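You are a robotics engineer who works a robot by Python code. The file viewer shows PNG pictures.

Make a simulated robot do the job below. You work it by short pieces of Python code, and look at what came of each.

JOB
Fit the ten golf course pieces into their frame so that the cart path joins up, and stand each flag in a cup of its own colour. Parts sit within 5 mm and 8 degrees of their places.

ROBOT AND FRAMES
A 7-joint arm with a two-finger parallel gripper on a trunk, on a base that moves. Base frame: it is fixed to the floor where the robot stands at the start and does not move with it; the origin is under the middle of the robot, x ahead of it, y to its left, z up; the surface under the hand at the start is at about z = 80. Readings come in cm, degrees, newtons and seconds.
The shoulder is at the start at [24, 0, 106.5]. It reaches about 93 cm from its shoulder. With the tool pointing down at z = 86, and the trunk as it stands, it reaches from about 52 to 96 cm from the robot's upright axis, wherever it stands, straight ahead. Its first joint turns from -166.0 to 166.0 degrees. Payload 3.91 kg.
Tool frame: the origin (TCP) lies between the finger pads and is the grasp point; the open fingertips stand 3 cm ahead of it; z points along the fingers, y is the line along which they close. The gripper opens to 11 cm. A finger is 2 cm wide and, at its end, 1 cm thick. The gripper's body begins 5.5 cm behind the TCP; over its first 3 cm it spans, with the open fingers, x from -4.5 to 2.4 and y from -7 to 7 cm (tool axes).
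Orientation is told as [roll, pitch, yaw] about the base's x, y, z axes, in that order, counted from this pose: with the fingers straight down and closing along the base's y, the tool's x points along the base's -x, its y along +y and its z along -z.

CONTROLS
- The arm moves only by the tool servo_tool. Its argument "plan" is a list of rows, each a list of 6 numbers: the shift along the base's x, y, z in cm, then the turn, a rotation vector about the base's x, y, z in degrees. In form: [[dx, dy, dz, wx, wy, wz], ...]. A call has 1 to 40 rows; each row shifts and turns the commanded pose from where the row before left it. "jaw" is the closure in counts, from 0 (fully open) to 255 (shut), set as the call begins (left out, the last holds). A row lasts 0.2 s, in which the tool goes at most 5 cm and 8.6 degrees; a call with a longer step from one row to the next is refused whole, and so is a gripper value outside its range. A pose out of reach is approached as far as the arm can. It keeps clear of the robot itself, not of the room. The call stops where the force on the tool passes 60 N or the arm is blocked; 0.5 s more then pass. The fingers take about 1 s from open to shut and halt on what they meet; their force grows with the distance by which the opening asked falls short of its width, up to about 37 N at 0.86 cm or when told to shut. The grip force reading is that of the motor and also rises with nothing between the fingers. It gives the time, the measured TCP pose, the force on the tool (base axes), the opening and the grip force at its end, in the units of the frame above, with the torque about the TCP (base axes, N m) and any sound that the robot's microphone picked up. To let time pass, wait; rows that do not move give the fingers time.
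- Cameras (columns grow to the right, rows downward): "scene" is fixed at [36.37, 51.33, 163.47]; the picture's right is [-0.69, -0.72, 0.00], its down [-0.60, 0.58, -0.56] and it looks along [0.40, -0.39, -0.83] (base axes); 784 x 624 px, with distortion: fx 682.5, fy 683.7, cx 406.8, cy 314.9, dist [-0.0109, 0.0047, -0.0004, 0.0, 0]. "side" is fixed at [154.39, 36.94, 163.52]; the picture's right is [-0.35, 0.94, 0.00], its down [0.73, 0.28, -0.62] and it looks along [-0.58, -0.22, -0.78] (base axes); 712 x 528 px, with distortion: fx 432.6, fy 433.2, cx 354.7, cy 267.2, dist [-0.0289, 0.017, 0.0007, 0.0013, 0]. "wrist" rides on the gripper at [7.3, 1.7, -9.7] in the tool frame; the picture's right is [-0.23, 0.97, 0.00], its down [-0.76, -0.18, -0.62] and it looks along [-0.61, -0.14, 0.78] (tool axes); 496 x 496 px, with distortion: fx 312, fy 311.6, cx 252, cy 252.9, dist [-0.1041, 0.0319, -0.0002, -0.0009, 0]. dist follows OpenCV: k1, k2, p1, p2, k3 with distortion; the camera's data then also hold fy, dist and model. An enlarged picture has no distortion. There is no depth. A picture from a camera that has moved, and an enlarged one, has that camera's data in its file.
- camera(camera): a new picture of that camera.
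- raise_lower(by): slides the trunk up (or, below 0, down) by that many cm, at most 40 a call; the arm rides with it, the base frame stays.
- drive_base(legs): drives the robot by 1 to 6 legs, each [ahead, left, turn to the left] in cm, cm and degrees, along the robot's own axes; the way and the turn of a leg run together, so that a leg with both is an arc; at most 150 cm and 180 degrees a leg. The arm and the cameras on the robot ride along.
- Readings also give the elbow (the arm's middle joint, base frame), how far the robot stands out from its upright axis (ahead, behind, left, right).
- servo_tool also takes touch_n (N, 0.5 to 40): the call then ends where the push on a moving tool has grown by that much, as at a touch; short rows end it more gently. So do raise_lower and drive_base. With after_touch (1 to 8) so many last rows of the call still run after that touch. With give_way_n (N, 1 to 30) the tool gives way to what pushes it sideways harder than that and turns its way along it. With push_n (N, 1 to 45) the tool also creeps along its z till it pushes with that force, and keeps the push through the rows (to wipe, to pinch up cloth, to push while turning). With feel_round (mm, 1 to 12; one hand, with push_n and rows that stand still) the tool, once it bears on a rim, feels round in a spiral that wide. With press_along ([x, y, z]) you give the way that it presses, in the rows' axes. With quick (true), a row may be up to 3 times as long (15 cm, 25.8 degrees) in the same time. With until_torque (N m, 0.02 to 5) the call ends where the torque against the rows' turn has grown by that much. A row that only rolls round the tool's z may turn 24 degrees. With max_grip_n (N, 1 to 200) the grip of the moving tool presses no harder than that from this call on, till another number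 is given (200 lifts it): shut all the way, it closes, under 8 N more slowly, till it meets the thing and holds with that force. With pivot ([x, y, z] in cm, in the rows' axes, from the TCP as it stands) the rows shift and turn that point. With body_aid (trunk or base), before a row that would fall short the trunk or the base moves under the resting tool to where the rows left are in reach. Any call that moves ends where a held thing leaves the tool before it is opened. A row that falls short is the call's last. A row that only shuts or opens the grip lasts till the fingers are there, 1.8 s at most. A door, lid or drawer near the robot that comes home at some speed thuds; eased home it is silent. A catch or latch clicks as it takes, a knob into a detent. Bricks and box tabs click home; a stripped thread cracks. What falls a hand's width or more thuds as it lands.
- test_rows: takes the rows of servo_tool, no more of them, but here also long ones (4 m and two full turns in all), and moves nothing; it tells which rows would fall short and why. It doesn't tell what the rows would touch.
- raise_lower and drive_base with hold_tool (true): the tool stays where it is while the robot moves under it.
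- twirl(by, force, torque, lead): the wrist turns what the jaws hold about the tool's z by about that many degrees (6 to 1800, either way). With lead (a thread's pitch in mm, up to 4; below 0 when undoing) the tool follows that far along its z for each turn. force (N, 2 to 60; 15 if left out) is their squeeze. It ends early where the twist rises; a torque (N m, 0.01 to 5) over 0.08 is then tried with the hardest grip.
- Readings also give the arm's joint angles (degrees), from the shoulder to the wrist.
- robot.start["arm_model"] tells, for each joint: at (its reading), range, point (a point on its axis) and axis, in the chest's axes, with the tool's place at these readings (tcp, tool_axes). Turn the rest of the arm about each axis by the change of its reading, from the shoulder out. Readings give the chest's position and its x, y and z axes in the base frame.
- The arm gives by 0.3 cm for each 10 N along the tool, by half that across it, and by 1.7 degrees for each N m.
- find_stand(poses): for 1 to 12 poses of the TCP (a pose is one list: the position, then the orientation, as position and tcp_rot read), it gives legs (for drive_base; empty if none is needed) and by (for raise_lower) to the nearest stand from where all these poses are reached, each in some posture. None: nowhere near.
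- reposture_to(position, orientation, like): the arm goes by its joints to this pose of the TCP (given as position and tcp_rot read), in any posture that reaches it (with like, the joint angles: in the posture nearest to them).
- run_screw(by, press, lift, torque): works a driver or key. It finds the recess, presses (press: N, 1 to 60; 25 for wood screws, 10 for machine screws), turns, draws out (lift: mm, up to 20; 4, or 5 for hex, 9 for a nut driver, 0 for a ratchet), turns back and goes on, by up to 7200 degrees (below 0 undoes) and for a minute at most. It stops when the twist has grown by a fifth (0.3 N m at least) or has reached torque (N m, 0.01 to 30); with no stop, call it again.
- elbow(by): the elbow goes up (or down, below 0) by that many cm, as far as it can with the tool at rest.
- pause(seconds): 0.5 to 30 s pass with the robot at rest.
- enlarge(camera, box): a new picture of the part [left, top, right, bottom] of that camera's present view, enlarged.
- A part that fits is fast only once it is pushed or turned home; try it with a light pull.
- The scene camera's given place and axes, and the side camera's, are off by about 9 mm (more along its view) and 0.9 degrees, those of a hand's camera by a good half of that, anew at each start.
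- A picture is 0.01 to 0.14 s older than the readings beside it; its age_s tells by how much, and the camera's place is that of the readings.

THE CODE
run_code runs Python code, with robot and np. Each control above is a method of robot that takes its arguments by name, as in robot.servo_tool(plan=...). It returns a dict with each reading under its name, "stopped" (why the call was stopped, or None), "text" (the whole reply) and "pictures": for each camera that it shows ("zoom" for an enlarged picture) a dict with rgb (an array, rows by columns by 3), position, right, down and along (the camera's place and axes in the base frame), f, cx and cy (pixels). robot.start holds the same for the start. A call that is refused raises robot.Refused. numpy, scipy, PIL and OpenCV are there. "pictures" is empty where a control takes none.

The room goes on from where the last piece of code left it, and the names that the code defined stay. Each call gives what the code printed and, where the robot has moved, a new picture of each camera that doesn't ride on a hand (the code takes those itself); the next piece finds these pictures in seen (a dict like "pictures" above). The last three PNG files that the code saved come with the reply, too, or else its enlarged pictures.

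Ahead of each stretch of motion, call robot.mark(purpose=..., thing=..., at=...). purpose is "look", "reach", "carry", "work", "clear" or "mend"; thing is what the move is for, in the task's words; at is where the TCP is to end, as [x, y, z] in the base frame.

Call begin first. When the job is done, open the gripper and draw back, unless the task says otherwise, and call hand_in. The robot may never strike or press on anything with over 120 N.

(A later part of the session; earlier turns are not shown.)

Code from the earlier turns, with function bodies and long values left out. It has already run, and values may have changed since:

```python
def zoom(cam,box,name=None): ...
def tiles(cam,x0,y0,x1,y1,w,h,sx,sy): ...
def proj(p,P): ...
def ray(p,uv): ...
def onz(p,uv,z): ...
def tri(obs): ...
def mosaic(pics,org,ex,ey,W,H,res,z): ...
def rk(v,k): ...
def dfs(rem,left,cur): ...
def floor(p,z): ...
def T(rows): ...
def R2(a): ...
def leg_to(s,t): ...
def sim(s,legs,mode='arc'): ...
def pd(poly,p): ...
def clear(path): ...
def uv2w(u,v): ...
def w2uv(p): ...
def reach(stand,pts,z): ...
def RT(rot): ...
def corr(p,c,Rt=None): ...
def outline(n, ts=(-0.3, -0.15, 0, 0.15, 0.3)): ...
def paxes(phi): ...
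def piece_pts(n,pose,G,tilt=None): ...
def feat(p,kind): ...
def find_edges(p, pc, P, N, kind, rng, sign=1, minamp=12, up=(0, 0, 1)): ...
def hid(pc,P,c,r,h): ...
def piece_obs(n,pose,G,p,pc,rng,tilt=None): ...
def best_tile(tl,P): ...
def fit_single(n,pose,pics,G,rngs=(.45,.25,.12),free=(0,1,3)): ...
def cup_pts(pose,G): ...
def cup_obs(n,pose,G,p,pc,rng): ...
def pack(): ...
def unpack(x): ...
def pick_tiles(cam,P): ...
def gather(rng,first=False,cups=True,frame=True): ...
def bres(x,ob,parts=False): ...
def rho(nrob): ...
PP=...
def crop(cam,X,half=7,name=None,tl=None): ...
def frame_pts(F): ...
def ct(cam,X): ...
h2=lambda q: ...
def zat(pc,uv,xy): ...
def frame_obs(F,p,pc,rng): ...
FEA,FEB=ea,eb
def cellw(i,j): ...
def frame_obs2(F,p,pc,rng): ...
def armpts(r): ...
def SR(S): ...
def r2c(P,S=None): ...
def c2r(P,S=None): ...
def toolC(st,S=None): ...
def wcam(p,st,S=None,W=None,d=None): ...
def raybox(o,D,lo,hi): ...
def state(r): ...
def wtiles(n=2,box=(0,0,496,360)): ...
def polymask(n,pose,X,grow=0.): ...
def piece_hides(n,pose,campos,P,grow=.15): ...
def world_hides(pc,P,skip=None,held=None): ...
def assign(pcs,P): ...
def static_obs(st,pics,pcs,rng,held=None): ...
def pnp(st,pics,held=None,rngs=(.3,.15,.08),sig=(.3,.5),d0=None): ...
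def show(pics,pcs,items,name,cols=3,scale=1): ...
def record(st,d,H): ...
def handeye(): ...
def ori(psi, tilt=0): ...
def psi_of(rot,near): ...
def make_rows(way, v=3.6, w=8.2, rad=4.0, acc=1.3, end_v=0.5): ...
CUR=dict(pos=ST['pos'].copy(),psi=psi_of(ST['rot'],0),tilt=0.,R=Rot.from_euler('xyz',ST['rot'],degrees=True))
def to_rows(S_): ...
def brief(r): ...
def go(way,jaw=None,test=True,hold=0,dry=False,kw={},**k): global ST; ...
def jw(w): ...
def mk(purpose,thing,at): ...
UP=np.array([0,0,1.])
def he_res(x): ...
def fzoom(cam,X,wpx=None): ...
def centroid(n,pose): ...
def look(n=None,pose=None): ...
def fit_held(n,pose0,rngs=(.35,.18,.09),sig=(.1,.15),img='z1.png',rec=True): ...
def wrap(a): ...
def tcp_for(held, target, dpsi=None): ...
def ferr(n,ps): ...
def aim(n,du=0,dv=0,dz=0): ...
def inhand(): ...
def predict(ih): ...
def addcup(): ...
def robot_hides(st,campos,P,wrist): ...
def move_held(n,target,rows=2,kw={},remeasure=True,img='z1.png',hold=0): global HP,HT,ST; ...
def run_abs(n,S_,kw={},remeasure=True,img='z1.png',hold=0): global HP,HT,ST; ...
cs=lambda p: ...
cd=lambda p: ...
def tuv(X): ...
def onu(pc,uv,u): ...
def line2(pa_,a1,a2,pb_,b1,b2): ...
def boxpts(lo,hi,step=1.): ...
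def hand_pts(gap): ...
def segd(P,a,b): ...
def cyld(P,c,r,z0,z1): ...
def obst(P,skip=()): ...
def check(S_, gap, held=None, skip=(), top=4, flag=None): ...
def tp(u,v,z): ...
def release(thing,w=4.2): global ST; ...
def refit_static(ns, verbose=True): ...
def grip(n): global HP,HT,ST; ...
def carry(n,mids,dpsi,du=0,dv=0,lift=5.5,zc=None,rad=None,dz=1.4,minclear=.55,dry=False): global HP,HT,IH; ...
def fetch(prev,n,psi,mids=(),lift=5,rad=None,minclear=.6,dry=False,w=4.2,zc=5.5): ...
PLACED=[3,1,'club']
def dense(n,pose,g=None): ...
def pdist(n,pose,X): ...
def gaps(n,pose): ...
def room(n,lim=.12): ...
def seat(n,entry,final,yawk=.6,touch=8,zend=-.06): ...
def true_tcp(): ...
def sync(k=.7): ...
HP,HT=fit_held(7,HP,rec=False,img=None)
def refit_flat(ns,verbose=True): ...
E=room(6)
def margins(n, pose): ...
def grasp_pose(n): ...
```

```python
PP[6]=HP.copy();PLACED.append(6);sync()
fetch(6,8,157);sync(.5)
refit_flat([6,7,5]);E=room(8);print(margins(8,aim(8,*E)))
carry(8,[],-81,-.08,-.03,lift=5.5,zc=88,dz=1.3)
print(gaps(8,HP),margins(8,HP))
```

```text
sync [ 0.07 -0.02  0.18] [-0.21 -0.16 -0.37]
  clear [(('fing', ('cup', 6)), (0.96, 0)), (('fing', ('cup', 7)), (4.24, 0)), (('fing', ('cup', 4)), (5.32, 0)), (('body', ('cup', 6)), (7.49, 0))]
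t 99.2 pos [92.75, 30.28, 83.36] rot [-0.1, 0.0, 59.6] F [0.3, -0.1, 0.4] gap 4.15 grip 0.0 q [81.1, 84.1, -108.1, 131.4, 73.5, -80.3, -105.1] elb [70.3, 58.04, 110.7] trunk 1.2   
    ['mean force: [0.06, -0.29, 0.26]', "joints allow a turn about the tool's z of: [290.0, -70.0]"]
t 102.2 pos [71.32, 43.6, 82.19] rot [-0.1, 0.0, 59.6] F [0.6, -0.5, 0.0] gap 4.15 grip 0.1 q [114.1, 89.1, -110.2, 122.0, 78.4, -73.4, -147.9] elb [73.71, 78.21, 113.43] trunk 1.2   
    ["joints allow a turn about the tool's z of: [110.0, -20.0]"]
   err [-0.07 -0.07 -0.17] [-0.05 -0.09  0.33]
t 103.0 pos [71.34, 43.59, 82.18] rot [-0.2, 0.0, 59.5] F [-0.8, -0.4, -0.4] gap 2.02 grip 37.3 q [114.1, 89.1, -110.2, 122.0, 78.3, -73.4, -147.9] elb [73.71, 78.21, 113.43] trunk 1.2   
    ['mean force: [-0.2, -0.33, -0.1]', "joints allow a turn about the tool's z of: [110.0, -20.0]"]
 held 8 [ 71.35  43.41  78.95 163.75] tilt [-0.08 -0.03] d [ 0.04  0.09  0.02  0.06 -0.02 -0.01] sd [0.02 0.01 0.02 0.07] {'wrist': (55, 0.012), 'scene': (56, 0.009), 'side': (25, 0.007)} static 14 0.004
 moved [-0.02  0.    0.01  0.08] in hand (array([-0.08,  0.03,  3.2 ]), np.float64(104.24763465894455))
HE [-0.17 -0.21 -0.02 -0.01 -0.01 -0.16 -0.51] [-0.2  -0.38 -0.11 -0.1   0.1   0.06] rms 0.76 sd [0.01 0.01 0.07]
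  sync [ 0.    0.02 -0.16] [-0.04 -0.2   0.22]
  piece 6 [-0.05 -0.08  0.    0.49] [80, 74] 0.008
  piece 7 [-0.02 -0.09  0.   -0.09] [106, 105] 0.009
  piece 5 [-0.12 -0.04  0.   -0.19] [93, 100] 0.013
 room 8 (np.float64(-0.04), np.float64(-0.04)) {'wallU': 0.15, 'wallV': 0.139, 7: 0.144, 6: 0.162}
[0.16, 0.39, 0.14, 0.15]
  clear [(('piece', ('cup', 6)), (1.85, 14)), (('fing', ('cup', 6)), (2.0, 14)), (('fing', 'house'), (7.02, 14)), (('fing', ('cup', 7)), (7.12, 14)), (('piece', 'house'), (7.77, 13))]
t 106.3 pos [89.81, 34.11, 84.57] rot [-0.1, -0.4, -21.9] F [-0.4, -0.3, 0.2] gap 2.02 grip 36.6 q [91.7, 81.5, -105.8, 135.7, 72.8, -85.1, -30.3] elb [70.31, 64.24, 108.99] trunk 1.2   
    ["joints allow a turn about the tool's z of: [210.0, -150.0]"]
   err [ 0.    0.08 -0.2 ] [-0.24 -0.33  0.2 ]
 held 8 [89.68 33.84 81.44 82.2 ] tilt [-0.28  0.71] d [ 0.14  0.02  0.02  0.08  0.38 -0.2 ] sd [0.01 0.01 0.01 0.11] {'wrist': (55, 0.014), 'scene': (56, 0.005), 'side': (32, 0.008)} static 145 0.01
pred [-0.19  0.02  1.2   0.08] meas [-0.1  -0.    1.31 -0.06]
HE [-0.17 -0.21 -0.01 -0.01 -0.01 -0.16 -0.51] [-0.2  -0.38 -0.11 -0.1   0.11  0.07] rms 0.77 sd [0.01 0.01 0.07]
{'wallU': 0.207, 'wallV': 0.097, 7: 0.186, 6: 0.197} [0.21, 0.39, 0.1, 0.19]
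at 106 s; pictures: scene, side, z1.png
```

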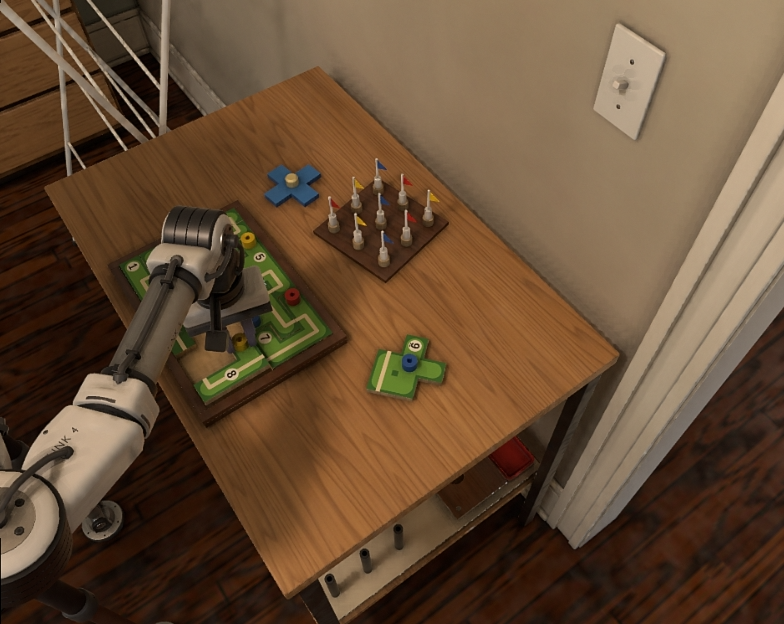

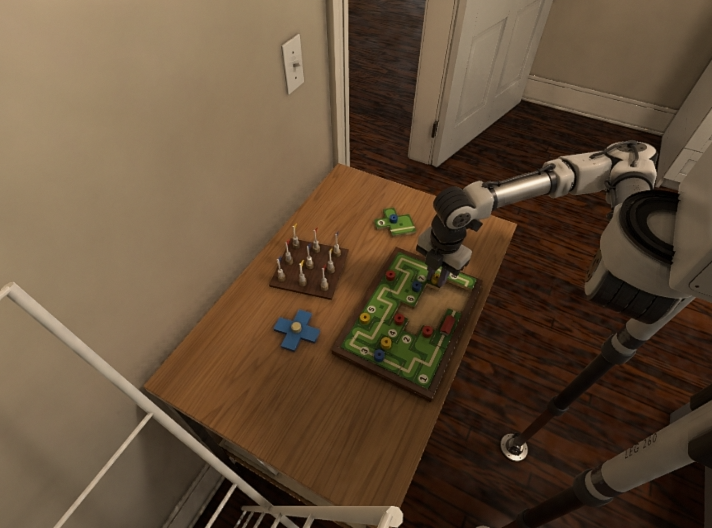

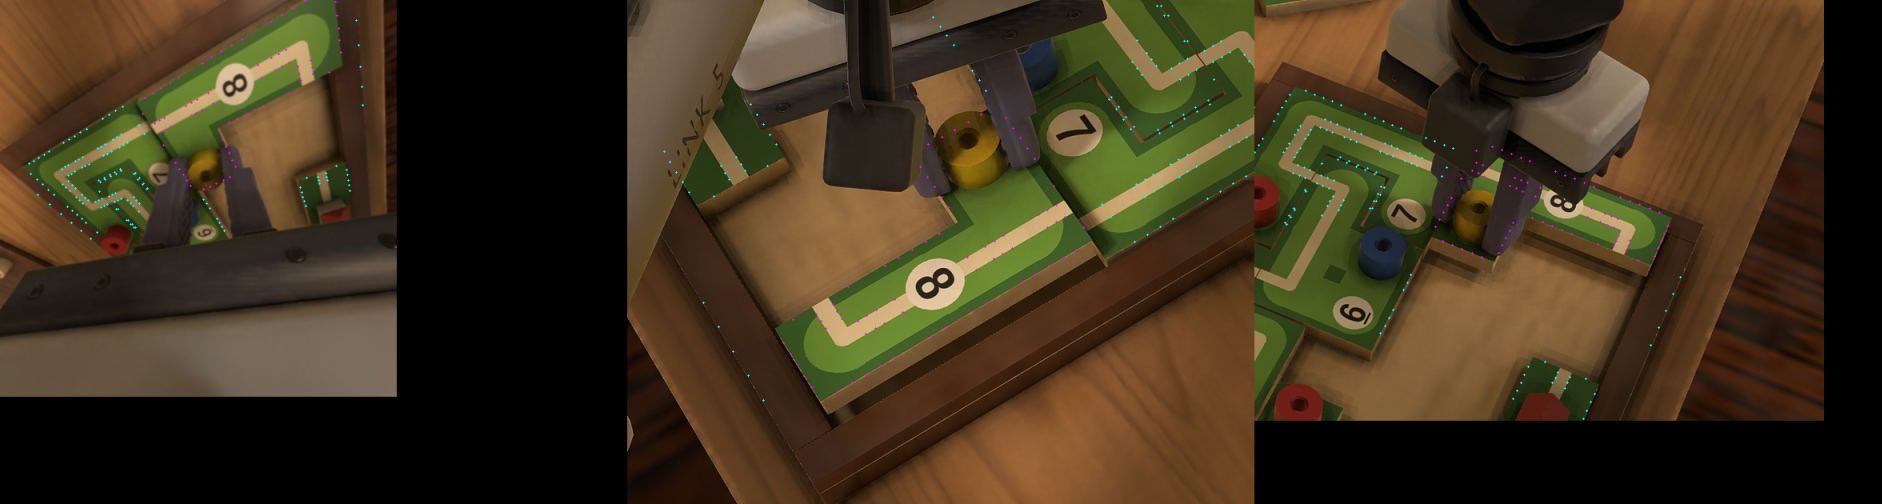

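```python
sync(.5)
r=seat(8,(-.06,-.04),(.10,-.08),yawk=0,zend=-.05)
```

```text
sync [ 0.06  0.09 -0.23] [-0.16  0.04  0.  ]
t 107.8 pos [89.65, 34.02, 83.37] rot [0.0, -0.3, -21.7] F [-0.1, 0.8, -0.7] gap 2.02 grip 36.6 q [91.8, 80.7, -107.5, 134.8, 71.1, -84.2, -30.8] elb [70.55, 64.91, 108.6] trunk 1.2   
    ["joints allow a turn about the tool's z of: [220.0, -150.0]"]
 held 8 [89.51 33.83 80.14 82.54] tilt [ 0.01 -0.05] d [-0.07 -0.03  0.03 -0.05  0.13  0.07] sd [0.01 0.01 0.01 0.08] {'wrist': (55, 0.008), 'scene': (56, 0.008), 'side': (33, 0.005)} static 147 0.011
pred [ 0.05 -0.11  0.11  0.14] meas [ 0.07 -0.03  0.01  0.27]
{'wallU': 0.004, 'wallV': 0.142, 7: 0.126, 6: 0.194}
at 108 s; pictures: scene, side, z1.png
```

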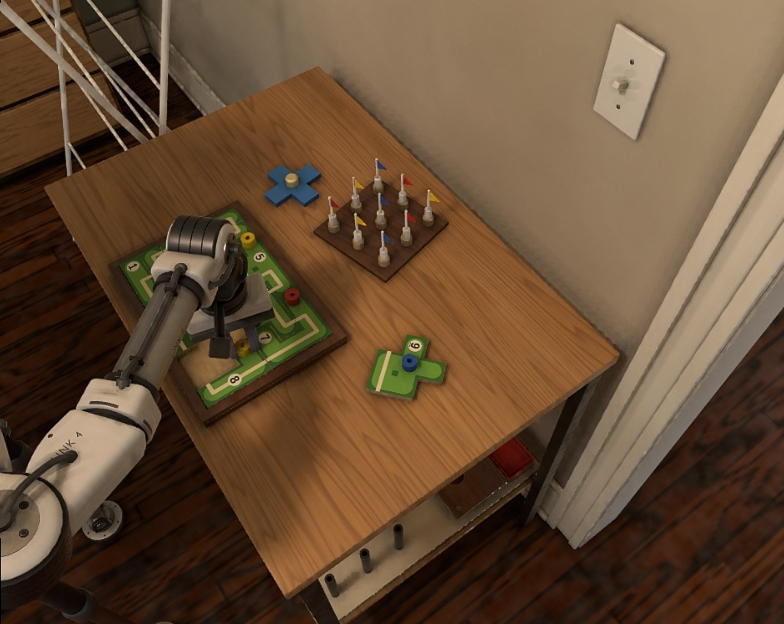

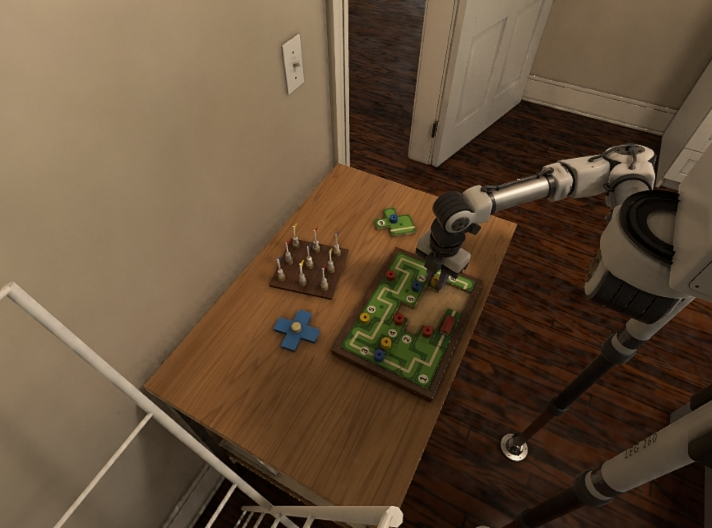

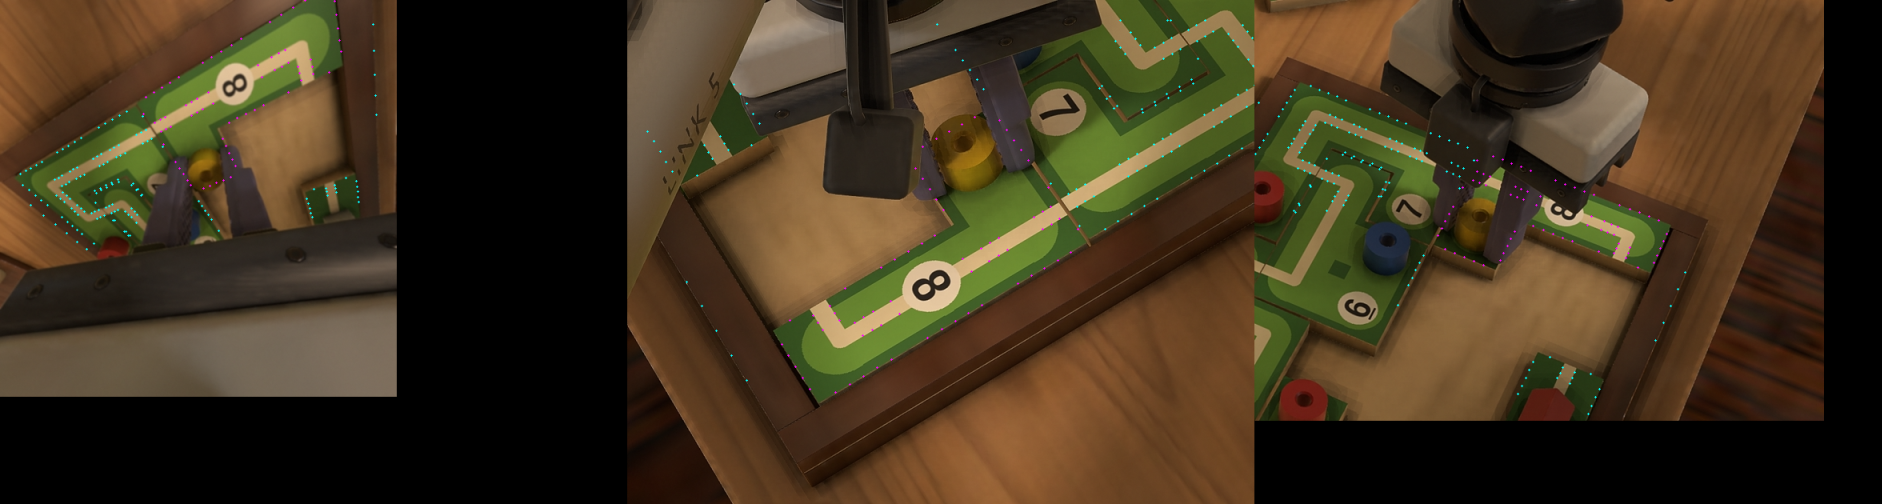

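```python
PP[8]=HP.copy();PLACED.append(8);sync()
fetch(8,9,45);sync(.5)
refit_flat([8,6]);E=room(9);print(margins(9,aim(9,*E)))
carry(9,[],50,*E,lift=6,zc=88.5,dz=1.3)
print(gaps(9,HP),margins(9,HP))
```

```text
sync [-0.07 -0.04  0.1 ] [-0.16 -0.15  0.47]
  clear [(('fing', ('cup', 8)), (0.9, 0)), (('fing', ('cup', 6)), (2.16, 0)), (('fing', ('cup', 7)), (6.08, 0)), (('fing', 'house'), (6.46, 0))]
t 108.6 pos [89.64, 34.01, 83.37] rot [0.0, -0.2, -21.7] F [-0.2, -0.3, -0.1] gap 4.19 grip 0.1 q [91.8, 80.7, -107.5, 134.8, 71.1, -84.2, -30.8] elb [70.55, 64.91, 108.6] trunk 1.2   
    ['mean force: [0.16, 0.02, 0.01]', "joints allow a turn about the tool's z of: [220.0, -150.0]"]
t 111.5 pos [71.95, 18.13, 82.27] rot [0.2, 0.0, -52.7] F [0.1, -0.6, -0.3] gap 4.19 grip 0.1 q [74.6, 79.1, -97.0, 87.5, 79.5, -82.7, -31.1] elb [71.45, 53.83, 108.05] trunk 1.2   
    ["joints allow a turn about the tool's z of: [220.0, -140.0]"]
   err [ 0.07 -0.01 -0.07] [ 0.12 -0.16  0.03]
t 112.5 pos [71.97, 18.14, 82.27] rot [0.2, 0.0, -52.7] F [0.2, 0.4, 0.2] gap 2.09 grip 37.1 q [74.7, 79.1, -97.0, 87.5, 79.5, -82.7, -31.0] elb [71.45, 53.83, 108.05] trunk 1.2   
    ['mean force: [-0.28, -0.27, -0.03]', "joints allow a turn about the tool's z of: [220.0, -140.0]"]
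 held 9 [ 71.76  17.99  78.94 122.34] tilt [-0.05  0.13] d [ 0.01 -0.12 -0.03 -0.09  0.    0.01] sd [0.01 0.01 0.01 0.07] {'wrist': (59, 0.002), 'scene': (34, 0.004), 'side': (64, 0.005)} static 0 
 moved [-0.05 -0.03 -0.   -0.11] in hand (array([ 0.06, -0.14,  3.33]), np.float64(175.0410470419265))
HE [-0.18 -0.22 -0.02 -0.01 -0.01 -0.14 -0.5 ] [-0.21 -0.38 -0.11 -0.1   0.11  0.08] rms 0.78 sd [0.01 0.01 0.07]
  sync [ 0.1  -0.13 -0.09] [ 0.03 -0.16  0.04]
  piece 8 [ 0.07 -0.05  0.    0.29] [4, 72] 0.007
  piece 6 [-0.05 -0.08  0.    0.47] [69, 74] 0.008
 room 9 (np.float64(0.04), np.float64(-0.02)) {'wallV': 0.119, 'club': 0.106, 7: 0.174, 6: 0.154, 8: 0.124}
[0.13, 0.13, 0.11, 0.13]
  clear [(('piece', 'house'), (0.66, 13)), (('piece', ('cup', 8)), (0.67, 12)), (('piece', ('cup', 6)), (0.71, 13)), (('fing', ('cup', 8)), (1.9, 13)), (('fing', ('cup', 6)), (3.68, 13))]
t 115.7 pos [93.46, 37.08, 84.76] rot [-0.1, 0.0, -2.9] F [0.0, 0.6, -0.2] gap 2.09 grip 36.8 q [91.9, 82.6, -108.8, 143.4, 70.4, -84.9, -41.4] elb [70.33, 64.61, 109.46] trunk 1.2   
    ["joints allow a turn about the tool's z of: [230.0, -140.0]"]
   err [-0.13  0.02 -0.05] [-0.1   0.   -0.12]
 held 9 [ 93.32  36.93  81.34 172.08] tilt [-0.28  0.19] d [ 0.03 -0.05  0.07  0.17 -0.   -0.03] sd [0.01 0.   0.01 0.05] {'wrist': (54, 0.003), 'scene': (58, 0.004), 'side': (64, 0.004)} static 229 0.007
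pred [ 0.14 -0.1   1.28 -0.12] meas [ 0.1   0.16  1.2  -0.19]
HE [-0.18 -0.22 -0.02 -0.01 -0.01 -0.14 -0.5 ] [-0.21 -0.38 -0.12 -0.1   0.12  0.08] rms 0.79 sd [0.01 0.01 0.07]
{'wallV': -0.08, 'club': -0.067, 7: 0.362, 6: 0.329, 8: 0.047} [0.0, 0.0, 0.0, 0.0]
at 116 s; pictures: scene, side, z1.png
```

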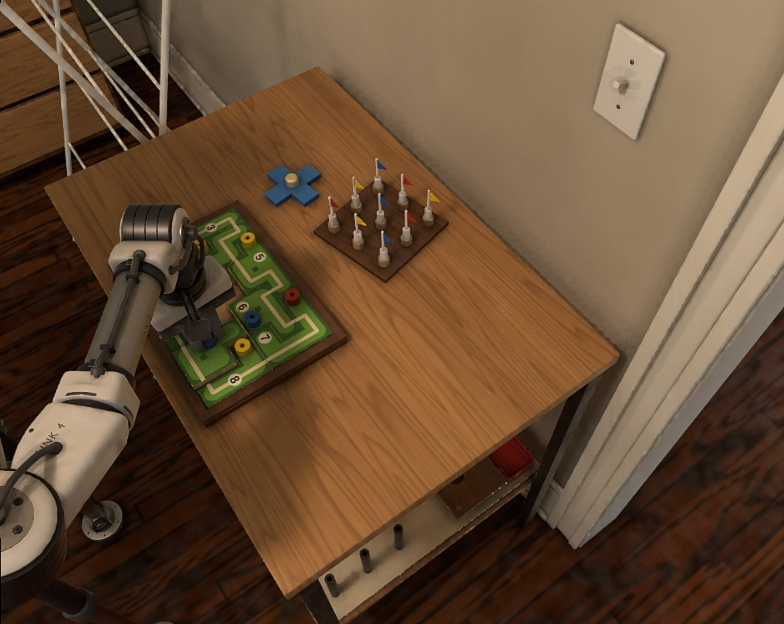

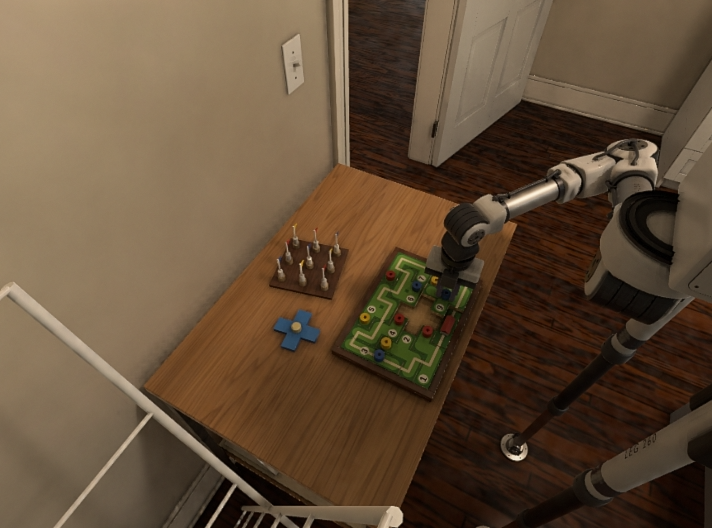

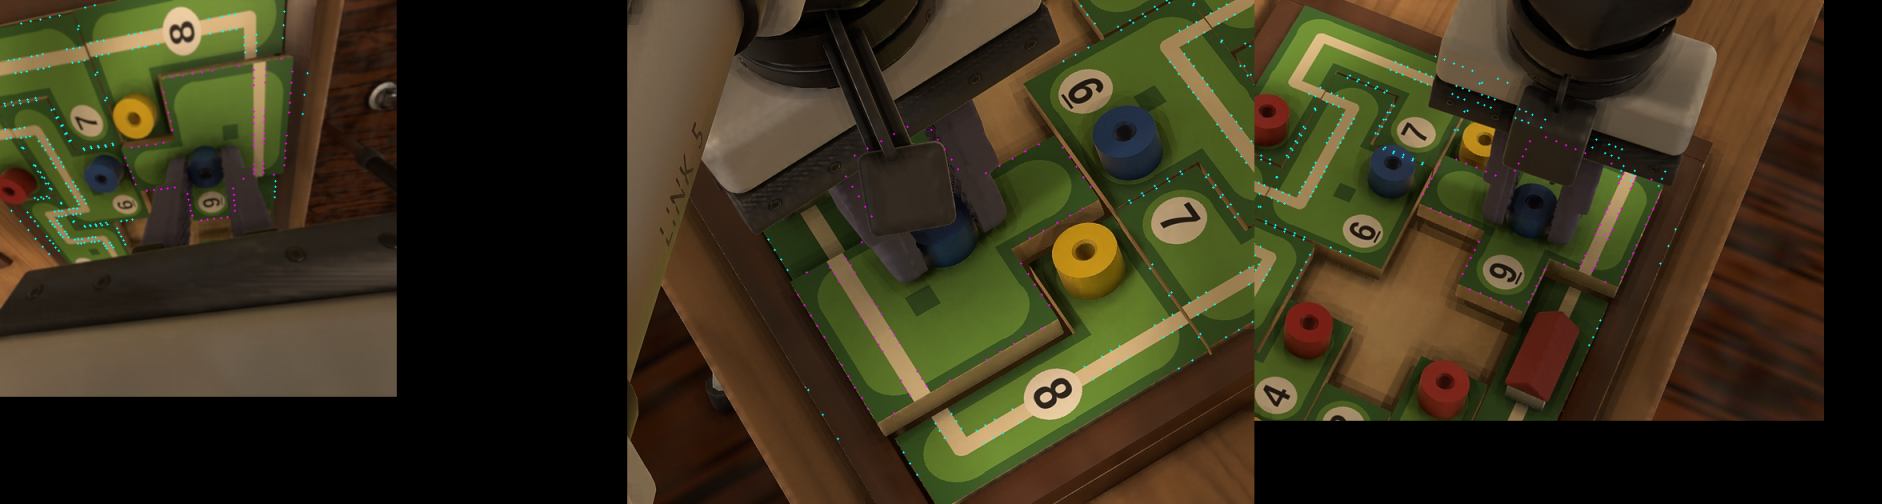

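```python
def seat(n,entry,final,yawk=.6,touch=8,zend=-.05):
    e=ferr(n,HP);yo=e[3]*(1-yawk);S_=[]
    zs=[e[2]-.02,min(e[2]-.06,1.12),.85,.55,.25,zend]
    for k,z in enumerate(zs):
        f=np.clip((.6-z)/.5,0,1);uv=np.array(entry)*(1-f)+np.array(final)*f
        p,a=tcp_for(HP,aim(n,uv[0],uv[1],z)+[0,0,0,yo]);S_.append(np.r_[p,a,CUR['tilt']])
    r=run_abs(n,np.array(S_),kw=dict(touch_n=touch));print(gaps(n,HP));return r
sync(.5)
r=seat(9,(.04,-.03),(.07,.02),yawk=.3)
```

```text
sync [-0.1  -0.    0.01] [ 0.07  0.   -0.15]
t 117.2 pos [93.54, 37.02, 83.62] rot [-0.1, -0.2, -3.0] F [0.6, -1.4, 0.0] gap 2.09 grip 37.4 q [91.4, 81.8, -110.6, 142.2, 68.6, -84.1, -41.6] elb [70.31, 64.49, 109.04] trunk 1.2   
    ["joints allow a turn about the tool's z of: [230.0, -140.0]"]
 held 9 [ 93.33  36.64  80.16 172.04] tilt [0.11 0.34] d [ 0.07 -0.03  0.02 -0.05  0.08 -0.04] sd [0.01 0.   0.01 0.06] {'wrist': (56, 0.004), 'scene': (55, 0.009), 'side': (59, 0.005)} static 235 0.009
pred [ 0.    0.11  0.06 -0.29] meas [ 0.05 -0.13  0.03 -0.23]
{'wallV': 0.204, 'club': 0.117, 7: 0.076, 6: 0.043, 8: 0.027}
at 117 s; pictures: scene, side, z1.png
```

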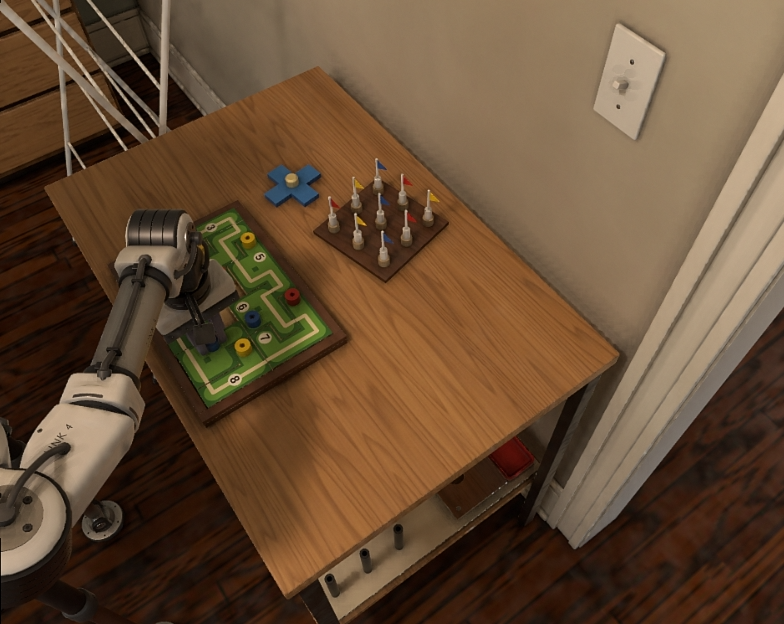

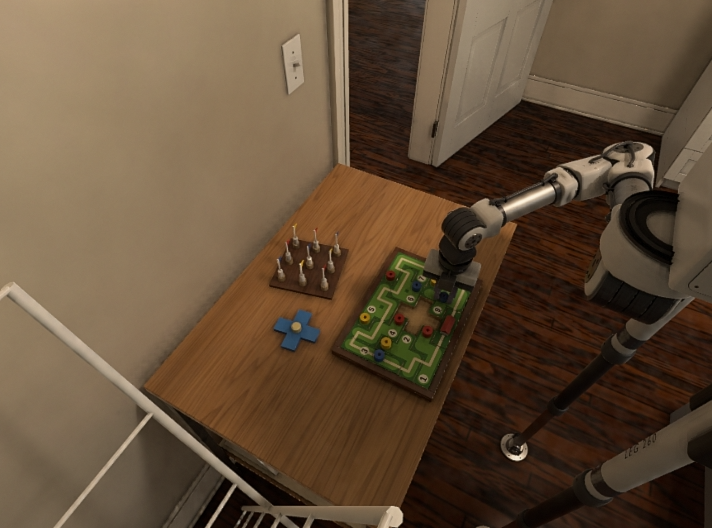

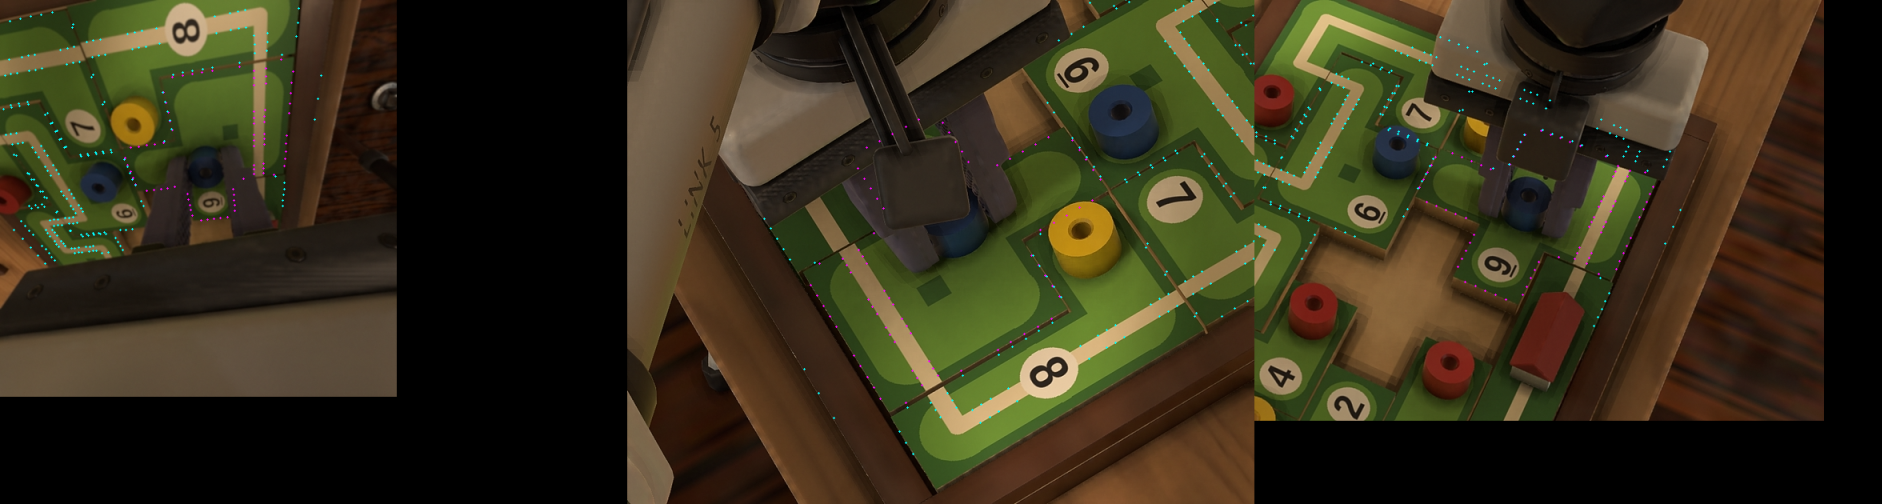

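```python
mk('carry','golf course piece 9',CUR['pos']+.19*FEB)
r=move_held(9,aim(9,.05,.06,0.02)+[0,0,0,-.23],rows=2);print(gaps(9,HP))
PP[9]=HP.copy();PLACED.append(9);E=room(0);print(margins(0,aim(0,*E)))
```

```text
t 117.9 pos [93.5, 37.1, 83.52] rot [-0.1, -0.1, -3.0] F [1.5, -0.7, 0.6] gap 2.09 grip 37.2 q [91.7, 81.8, -110.8, 142.5, 68.4, -84.1, -41.6] elb [70.31, 64.69, 108.89] trunk 1.2   
    ["joints allow a turn about the tool's z of: [230.0, -140.0]"]
 held 9 [ 93.32  36.83  80.16 171.88] tilt [0.05 0.19] d [-0.04  0.05 -0.02  0.03  0.06  0.02] sd [0.01 0.   0.01 0.07] {'wrist': (56, 0.004), 'scene': (56, 0.01), 'side': (59, 0.012)} static 229 0.01
pred [ 0.11 -0.05 -0.07 -0.23] meas [ 0.09  0.06  0.02 -0.38]
{'wallV': 0.002, 'club': 0.04, 7: 0.269, 6: 0.225, 8: 0.044}
 room 0 (np.float64(-0.02), np.float64(0.0)) {1: 0.08, 'club': 0.084, 2: 0.16, 4: 0.06, 5: 0.115, 6: 0.064, 9: 0.133}
[0.07, 0.17, 0.09, 0.07]
at 118 s; pictures: scene, side, z1.png
```

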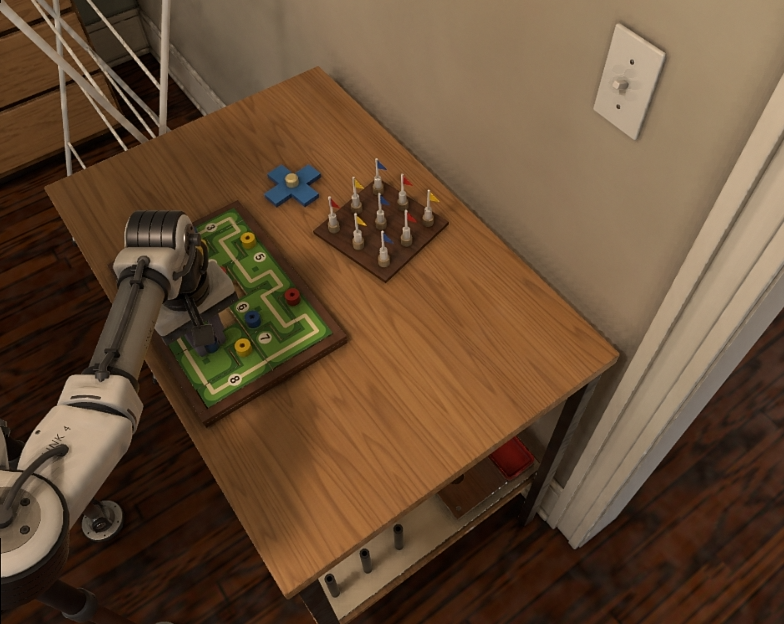

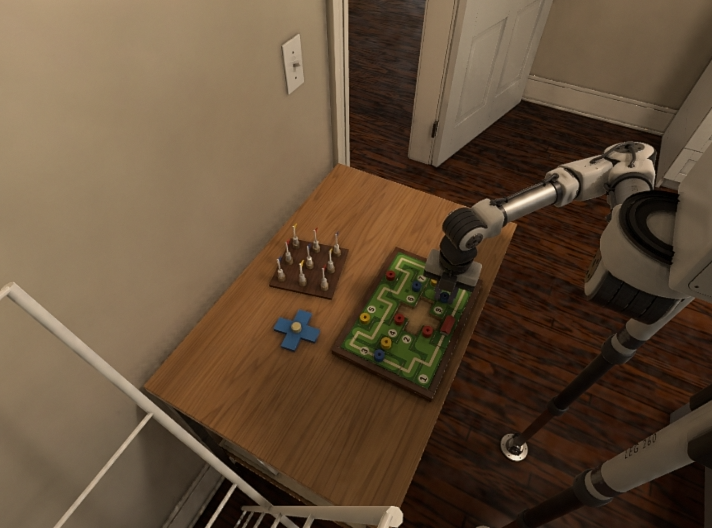

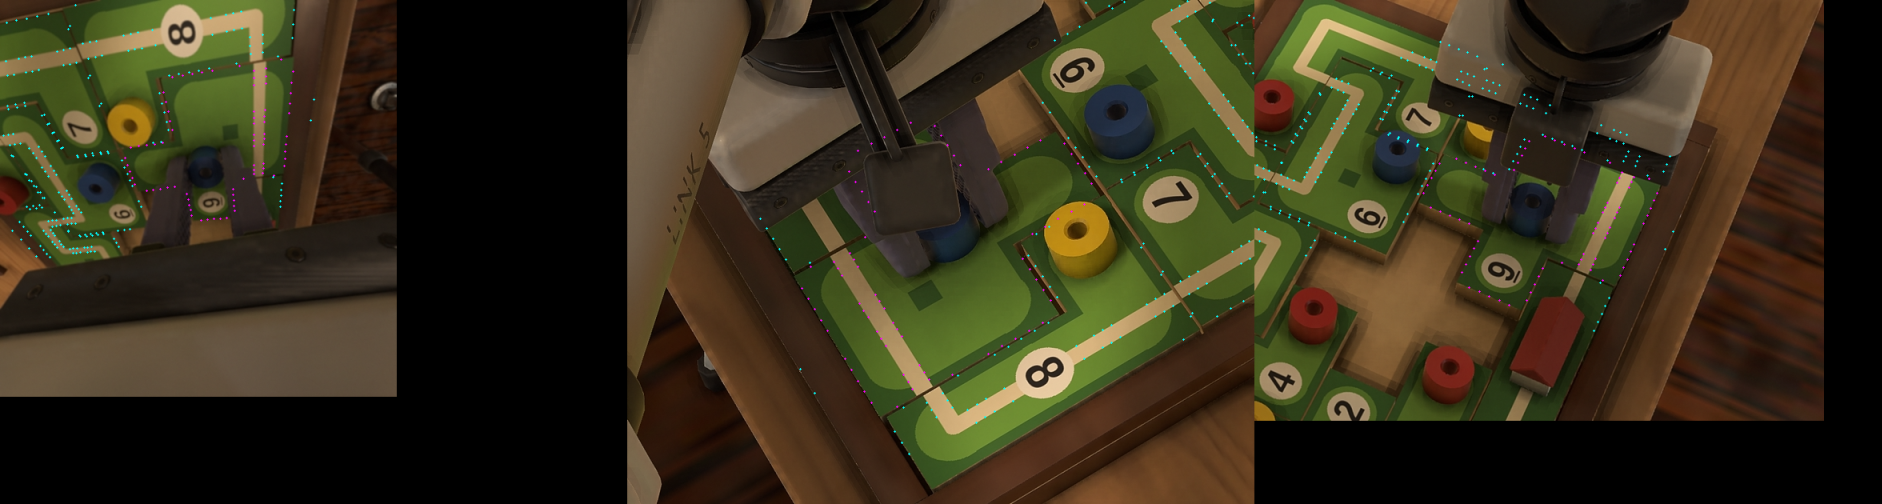

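```python
sync()
fetch(9,0,99,lift=5);sync(.5)
refit_flat([9,8,6,5,4,1,2]);E=room(0);print(margins(0,aim(0,*E)))
carry(0,[],-9,-.06,0.0,lift=6,zc=88.5,dz=1.3)
print(gaps(0,HP),margins(0,HP))
```

```text
sync [-0.14  0.06 -0.06] [-0.07 -0.03 -0.18]
  clear [(('fing', ('cup', 9)), (0.95, 0)), (('fing', ('cup', 8)), (1.58, 0)), (('fing', ('cup', 6)), (2.62, 0)), (('fing', ('cup', 5)), (3.41, 9))]
t 118.9 pos [93.67, 37.2, 83.41] rot [-0.1, -0.1, -3.0] F [0.6, 0.1, -0.1] gap 4.17 grip 0.0 q [91.7, 81.8, -111.0, 142.6, 68.2, -84.0, -41.5] elb [70.31, 64.69, 108.89] trunk 1.2   
    ['mean force: [-0.37, -0.76, 0.81]', "joints allow a turn about the tool's z of: [230.0, -140.0]"]
t 122.4 pos [112.23, 7.81, 82.31] rot [0.0, -0.3, 1.3] F [0.3, 0.5, -0.1] gap 4.17 grip 0.0 q [31.9, 76.6, -95.0, 90.4, 76.7, -85.0, -39.6] elb [86.32, 32.58, 106.65] trunk 1.2   
    ["joints allow a turn about the tool's z of: [230.0, -130.0]"]
   err [ 0.08  0.01 -0.03] [ 0.01 -0.3   0.03]
t 123.4 pos [112.22, 7.8, 82.33] rot [-0.1, -0.3, 1.3] F [-0.7, -0.9, 0.7] gap 2.07 grip 37.0 q [32.0, 76.6, -95.0, 90.5, 76.6, -85.0, -39.5] elb [86.04, 32.95, 106.61] trunk 1.2   
    ['mean force: [0.02, -0.04, 0.03]', "joints allow a turn about the tool's z of: [230.0, -130.0]"]
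 held 0 [111.84   7.65  78.88 181.39] tilt [-0.04 -0.12] d [ 0.04 -0.07  0.01 -0.02 -0.01  0.09] sd [0.01 0.01 0.01 0.08] {'wrist': (43, 0.003), 'scene': (24, 0.002), 'side': (38, 0.004)} static 1 0.012
 moved [-0.    0.03 -0.06  0.06] in hand (array([0.09, 0.04, 3.44]), np.float64(-179.9099026116818))
HE [-0.17 -0.22 -0.02 -0.01 -0.01 -0.14 -0.49] [-0.21 -0.38 -0.12 -0.1   0.13  0.08] rms 0.78 sd [0.01 0.01 0.07]
  sync [ 0.12 -0.06 -0.01] [-0.12 -0.32  0.12]
  piece 9 [ 0.07  0.08  0.   -0.28] [74, 74] 0.004
  piece 8 [ 0.07 -0.06  0.    0.18] [67, 67] 0.007
  piece 6 [-0.05 -0.08  0.    0.48] [80, 74] 0.008
  piece 5 [-0.12 -0.04  0.   -0.16] [48, 99] 0.014
  piece 4 [-0.09  0.04  0.    0.07] [0, 79] 0.009
  piece 1 [-0.09 -0.02  0.   -0.05] [46, 73] 0.004
  piece 2 [-0.06  0.02  0.   -0.29] [2, 68] 0.007
 room 0 (np.float64(-0.02), np.float64(0.02)) {1: 0.06, 'club': 0.064, 2: 0.157, 4: 0.078, 5: 0.137, 6: 0.063, 9: 0.135}
[0.07, 0.16, 0.07, 0.08]
  clear [(('piece', 'house'), (0.6, 10)), (('piece', ('cup', 4)), (0.6, 11)), (('piece', ('cup', 1)), (0.62, 11)), (('fing', ('cup', 4)), (1.57, 12)), (('fing', ('cup', 1)), (1.63, 12))]
t 126.4 pos [99.72, 32.74, 84.95] rot [0.4, 0.0, -7.9] F [0.7, 0.1, 0.1] gap 2.07 grip 36.6 q [75.9, 79.2, -105.9, 139.7, 71.2, -88.4, -24.5] elb [71.2, 54.87, 107.64] trunk 1.2   
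    ["joints allow a turn about the tool's z of: [210.0, -150.0]"]
   err [-0.22  0.06  0.04] [ 0.4  -0.05 -0.1 ]
 held 0 [  99.63   32.53   81.39 -187.71] tilt [0.32 0.27] d [ 0.09 -0.02  0.02 -0.07  0.08 -0.03] sd [0.01 0.01 0.01 0.06] {'wrist': (40, 0.007), 'scene': (31, 0.005), 'side': (42, 0.006)} static 210 0.008
pred [ 0.2   0.03  1.35 -0.08] meas [0.02 0.04 1.25 0.02]
HE [-0.17 -0.22 -0.02 -0.01 -0.01 -0.14 -0.49] [-0.21 -0.39 -0.12 -0.09  0.13  0.08] rms 0.78 sd [0.01 0.01 0.07]
{1: 0.039, 'club': 0.044, 2: 0.201, 4: 0.1, 5: 0.156, 6: 0.022, 9: 0.117} [0.03, 0.21, 0.04, 0.11]
at 126 s; pictures: scene, side, z1.png
```

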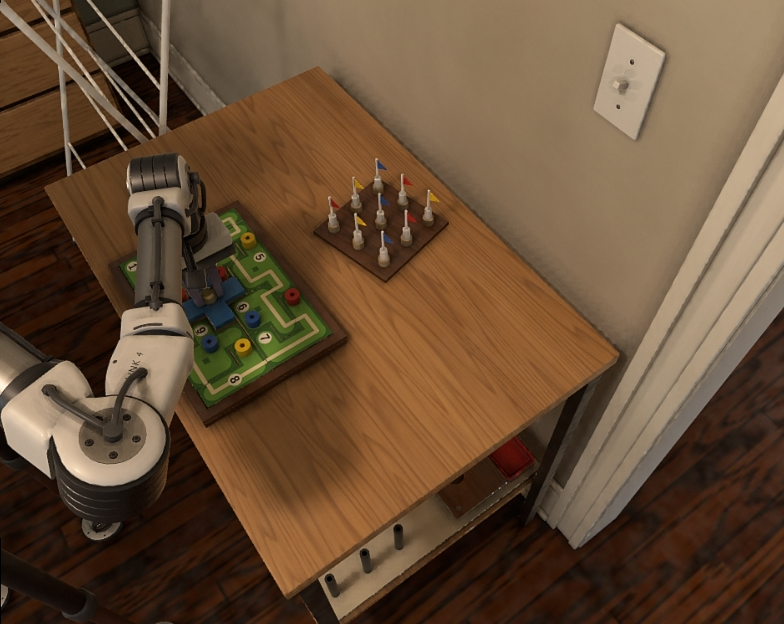

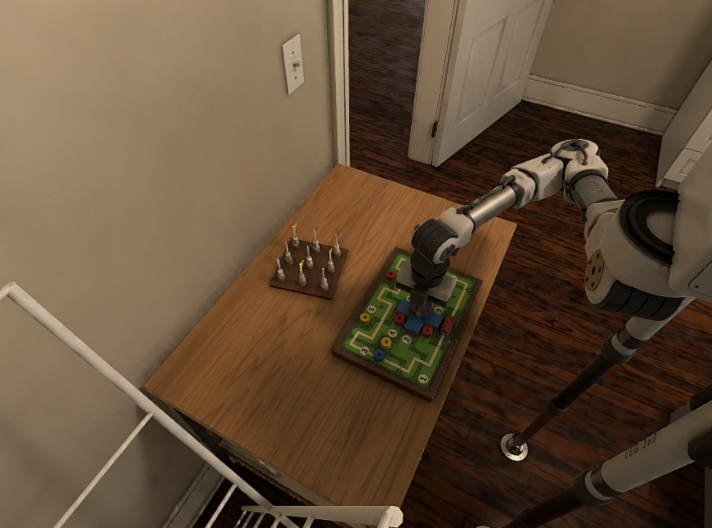

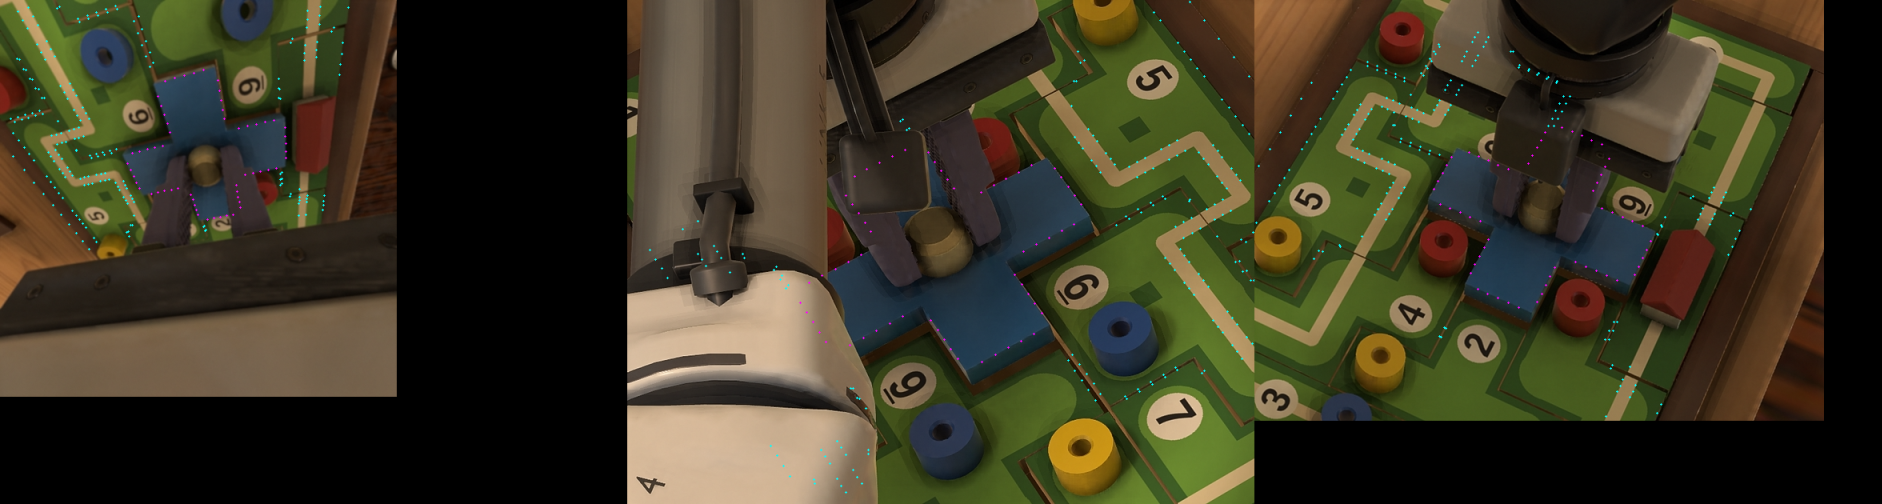

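```python
sync(.5)
r=seat(0,(-.06,.015),(-.05,.01),yawk=0,zend=-.12)
```

```text
sync [-0.15  0.03  0.05] [ 0.33  0.02 -0.13]
t 128.0 pos [100.05, 32.72, 83.58] rot [0.3, 0.0, -7.9] F [-1.4, 0.2, 0.4] gap 2.07 grip 36.8 q [75.6, 78.3, -107.9, 138.9, 69.1, -87.5, -24.5] elb [71.42, 54.66, 107.07] trunk 1.2   
    ["joints allow a turn about the tool's z of: [210.0, -160.0]"]
 held 0 [  99.8    32.43   80.1  -187.66] tilt [0.32 0.13] d [ 0.08  0.11 -0.02  0.02  0.05  0.06] sd [0.01 0.01 0.01 0.07] {'wrist': (42, 0.003), 'scene': (32, 0.007), 'side': (31, 0.009)} static 237 0.008
pred [-0.3   0.06 -0.11  0.02] meas [-0.16 -0.04 -0.03  0.08]
{1: 0.034, 'club': 0.118, 2: 0.013, 4: 0.026, 5: 0.079, 6: 0.107, 9: 0.194}
at 128 s; pictures: scene, side, z1.png
```

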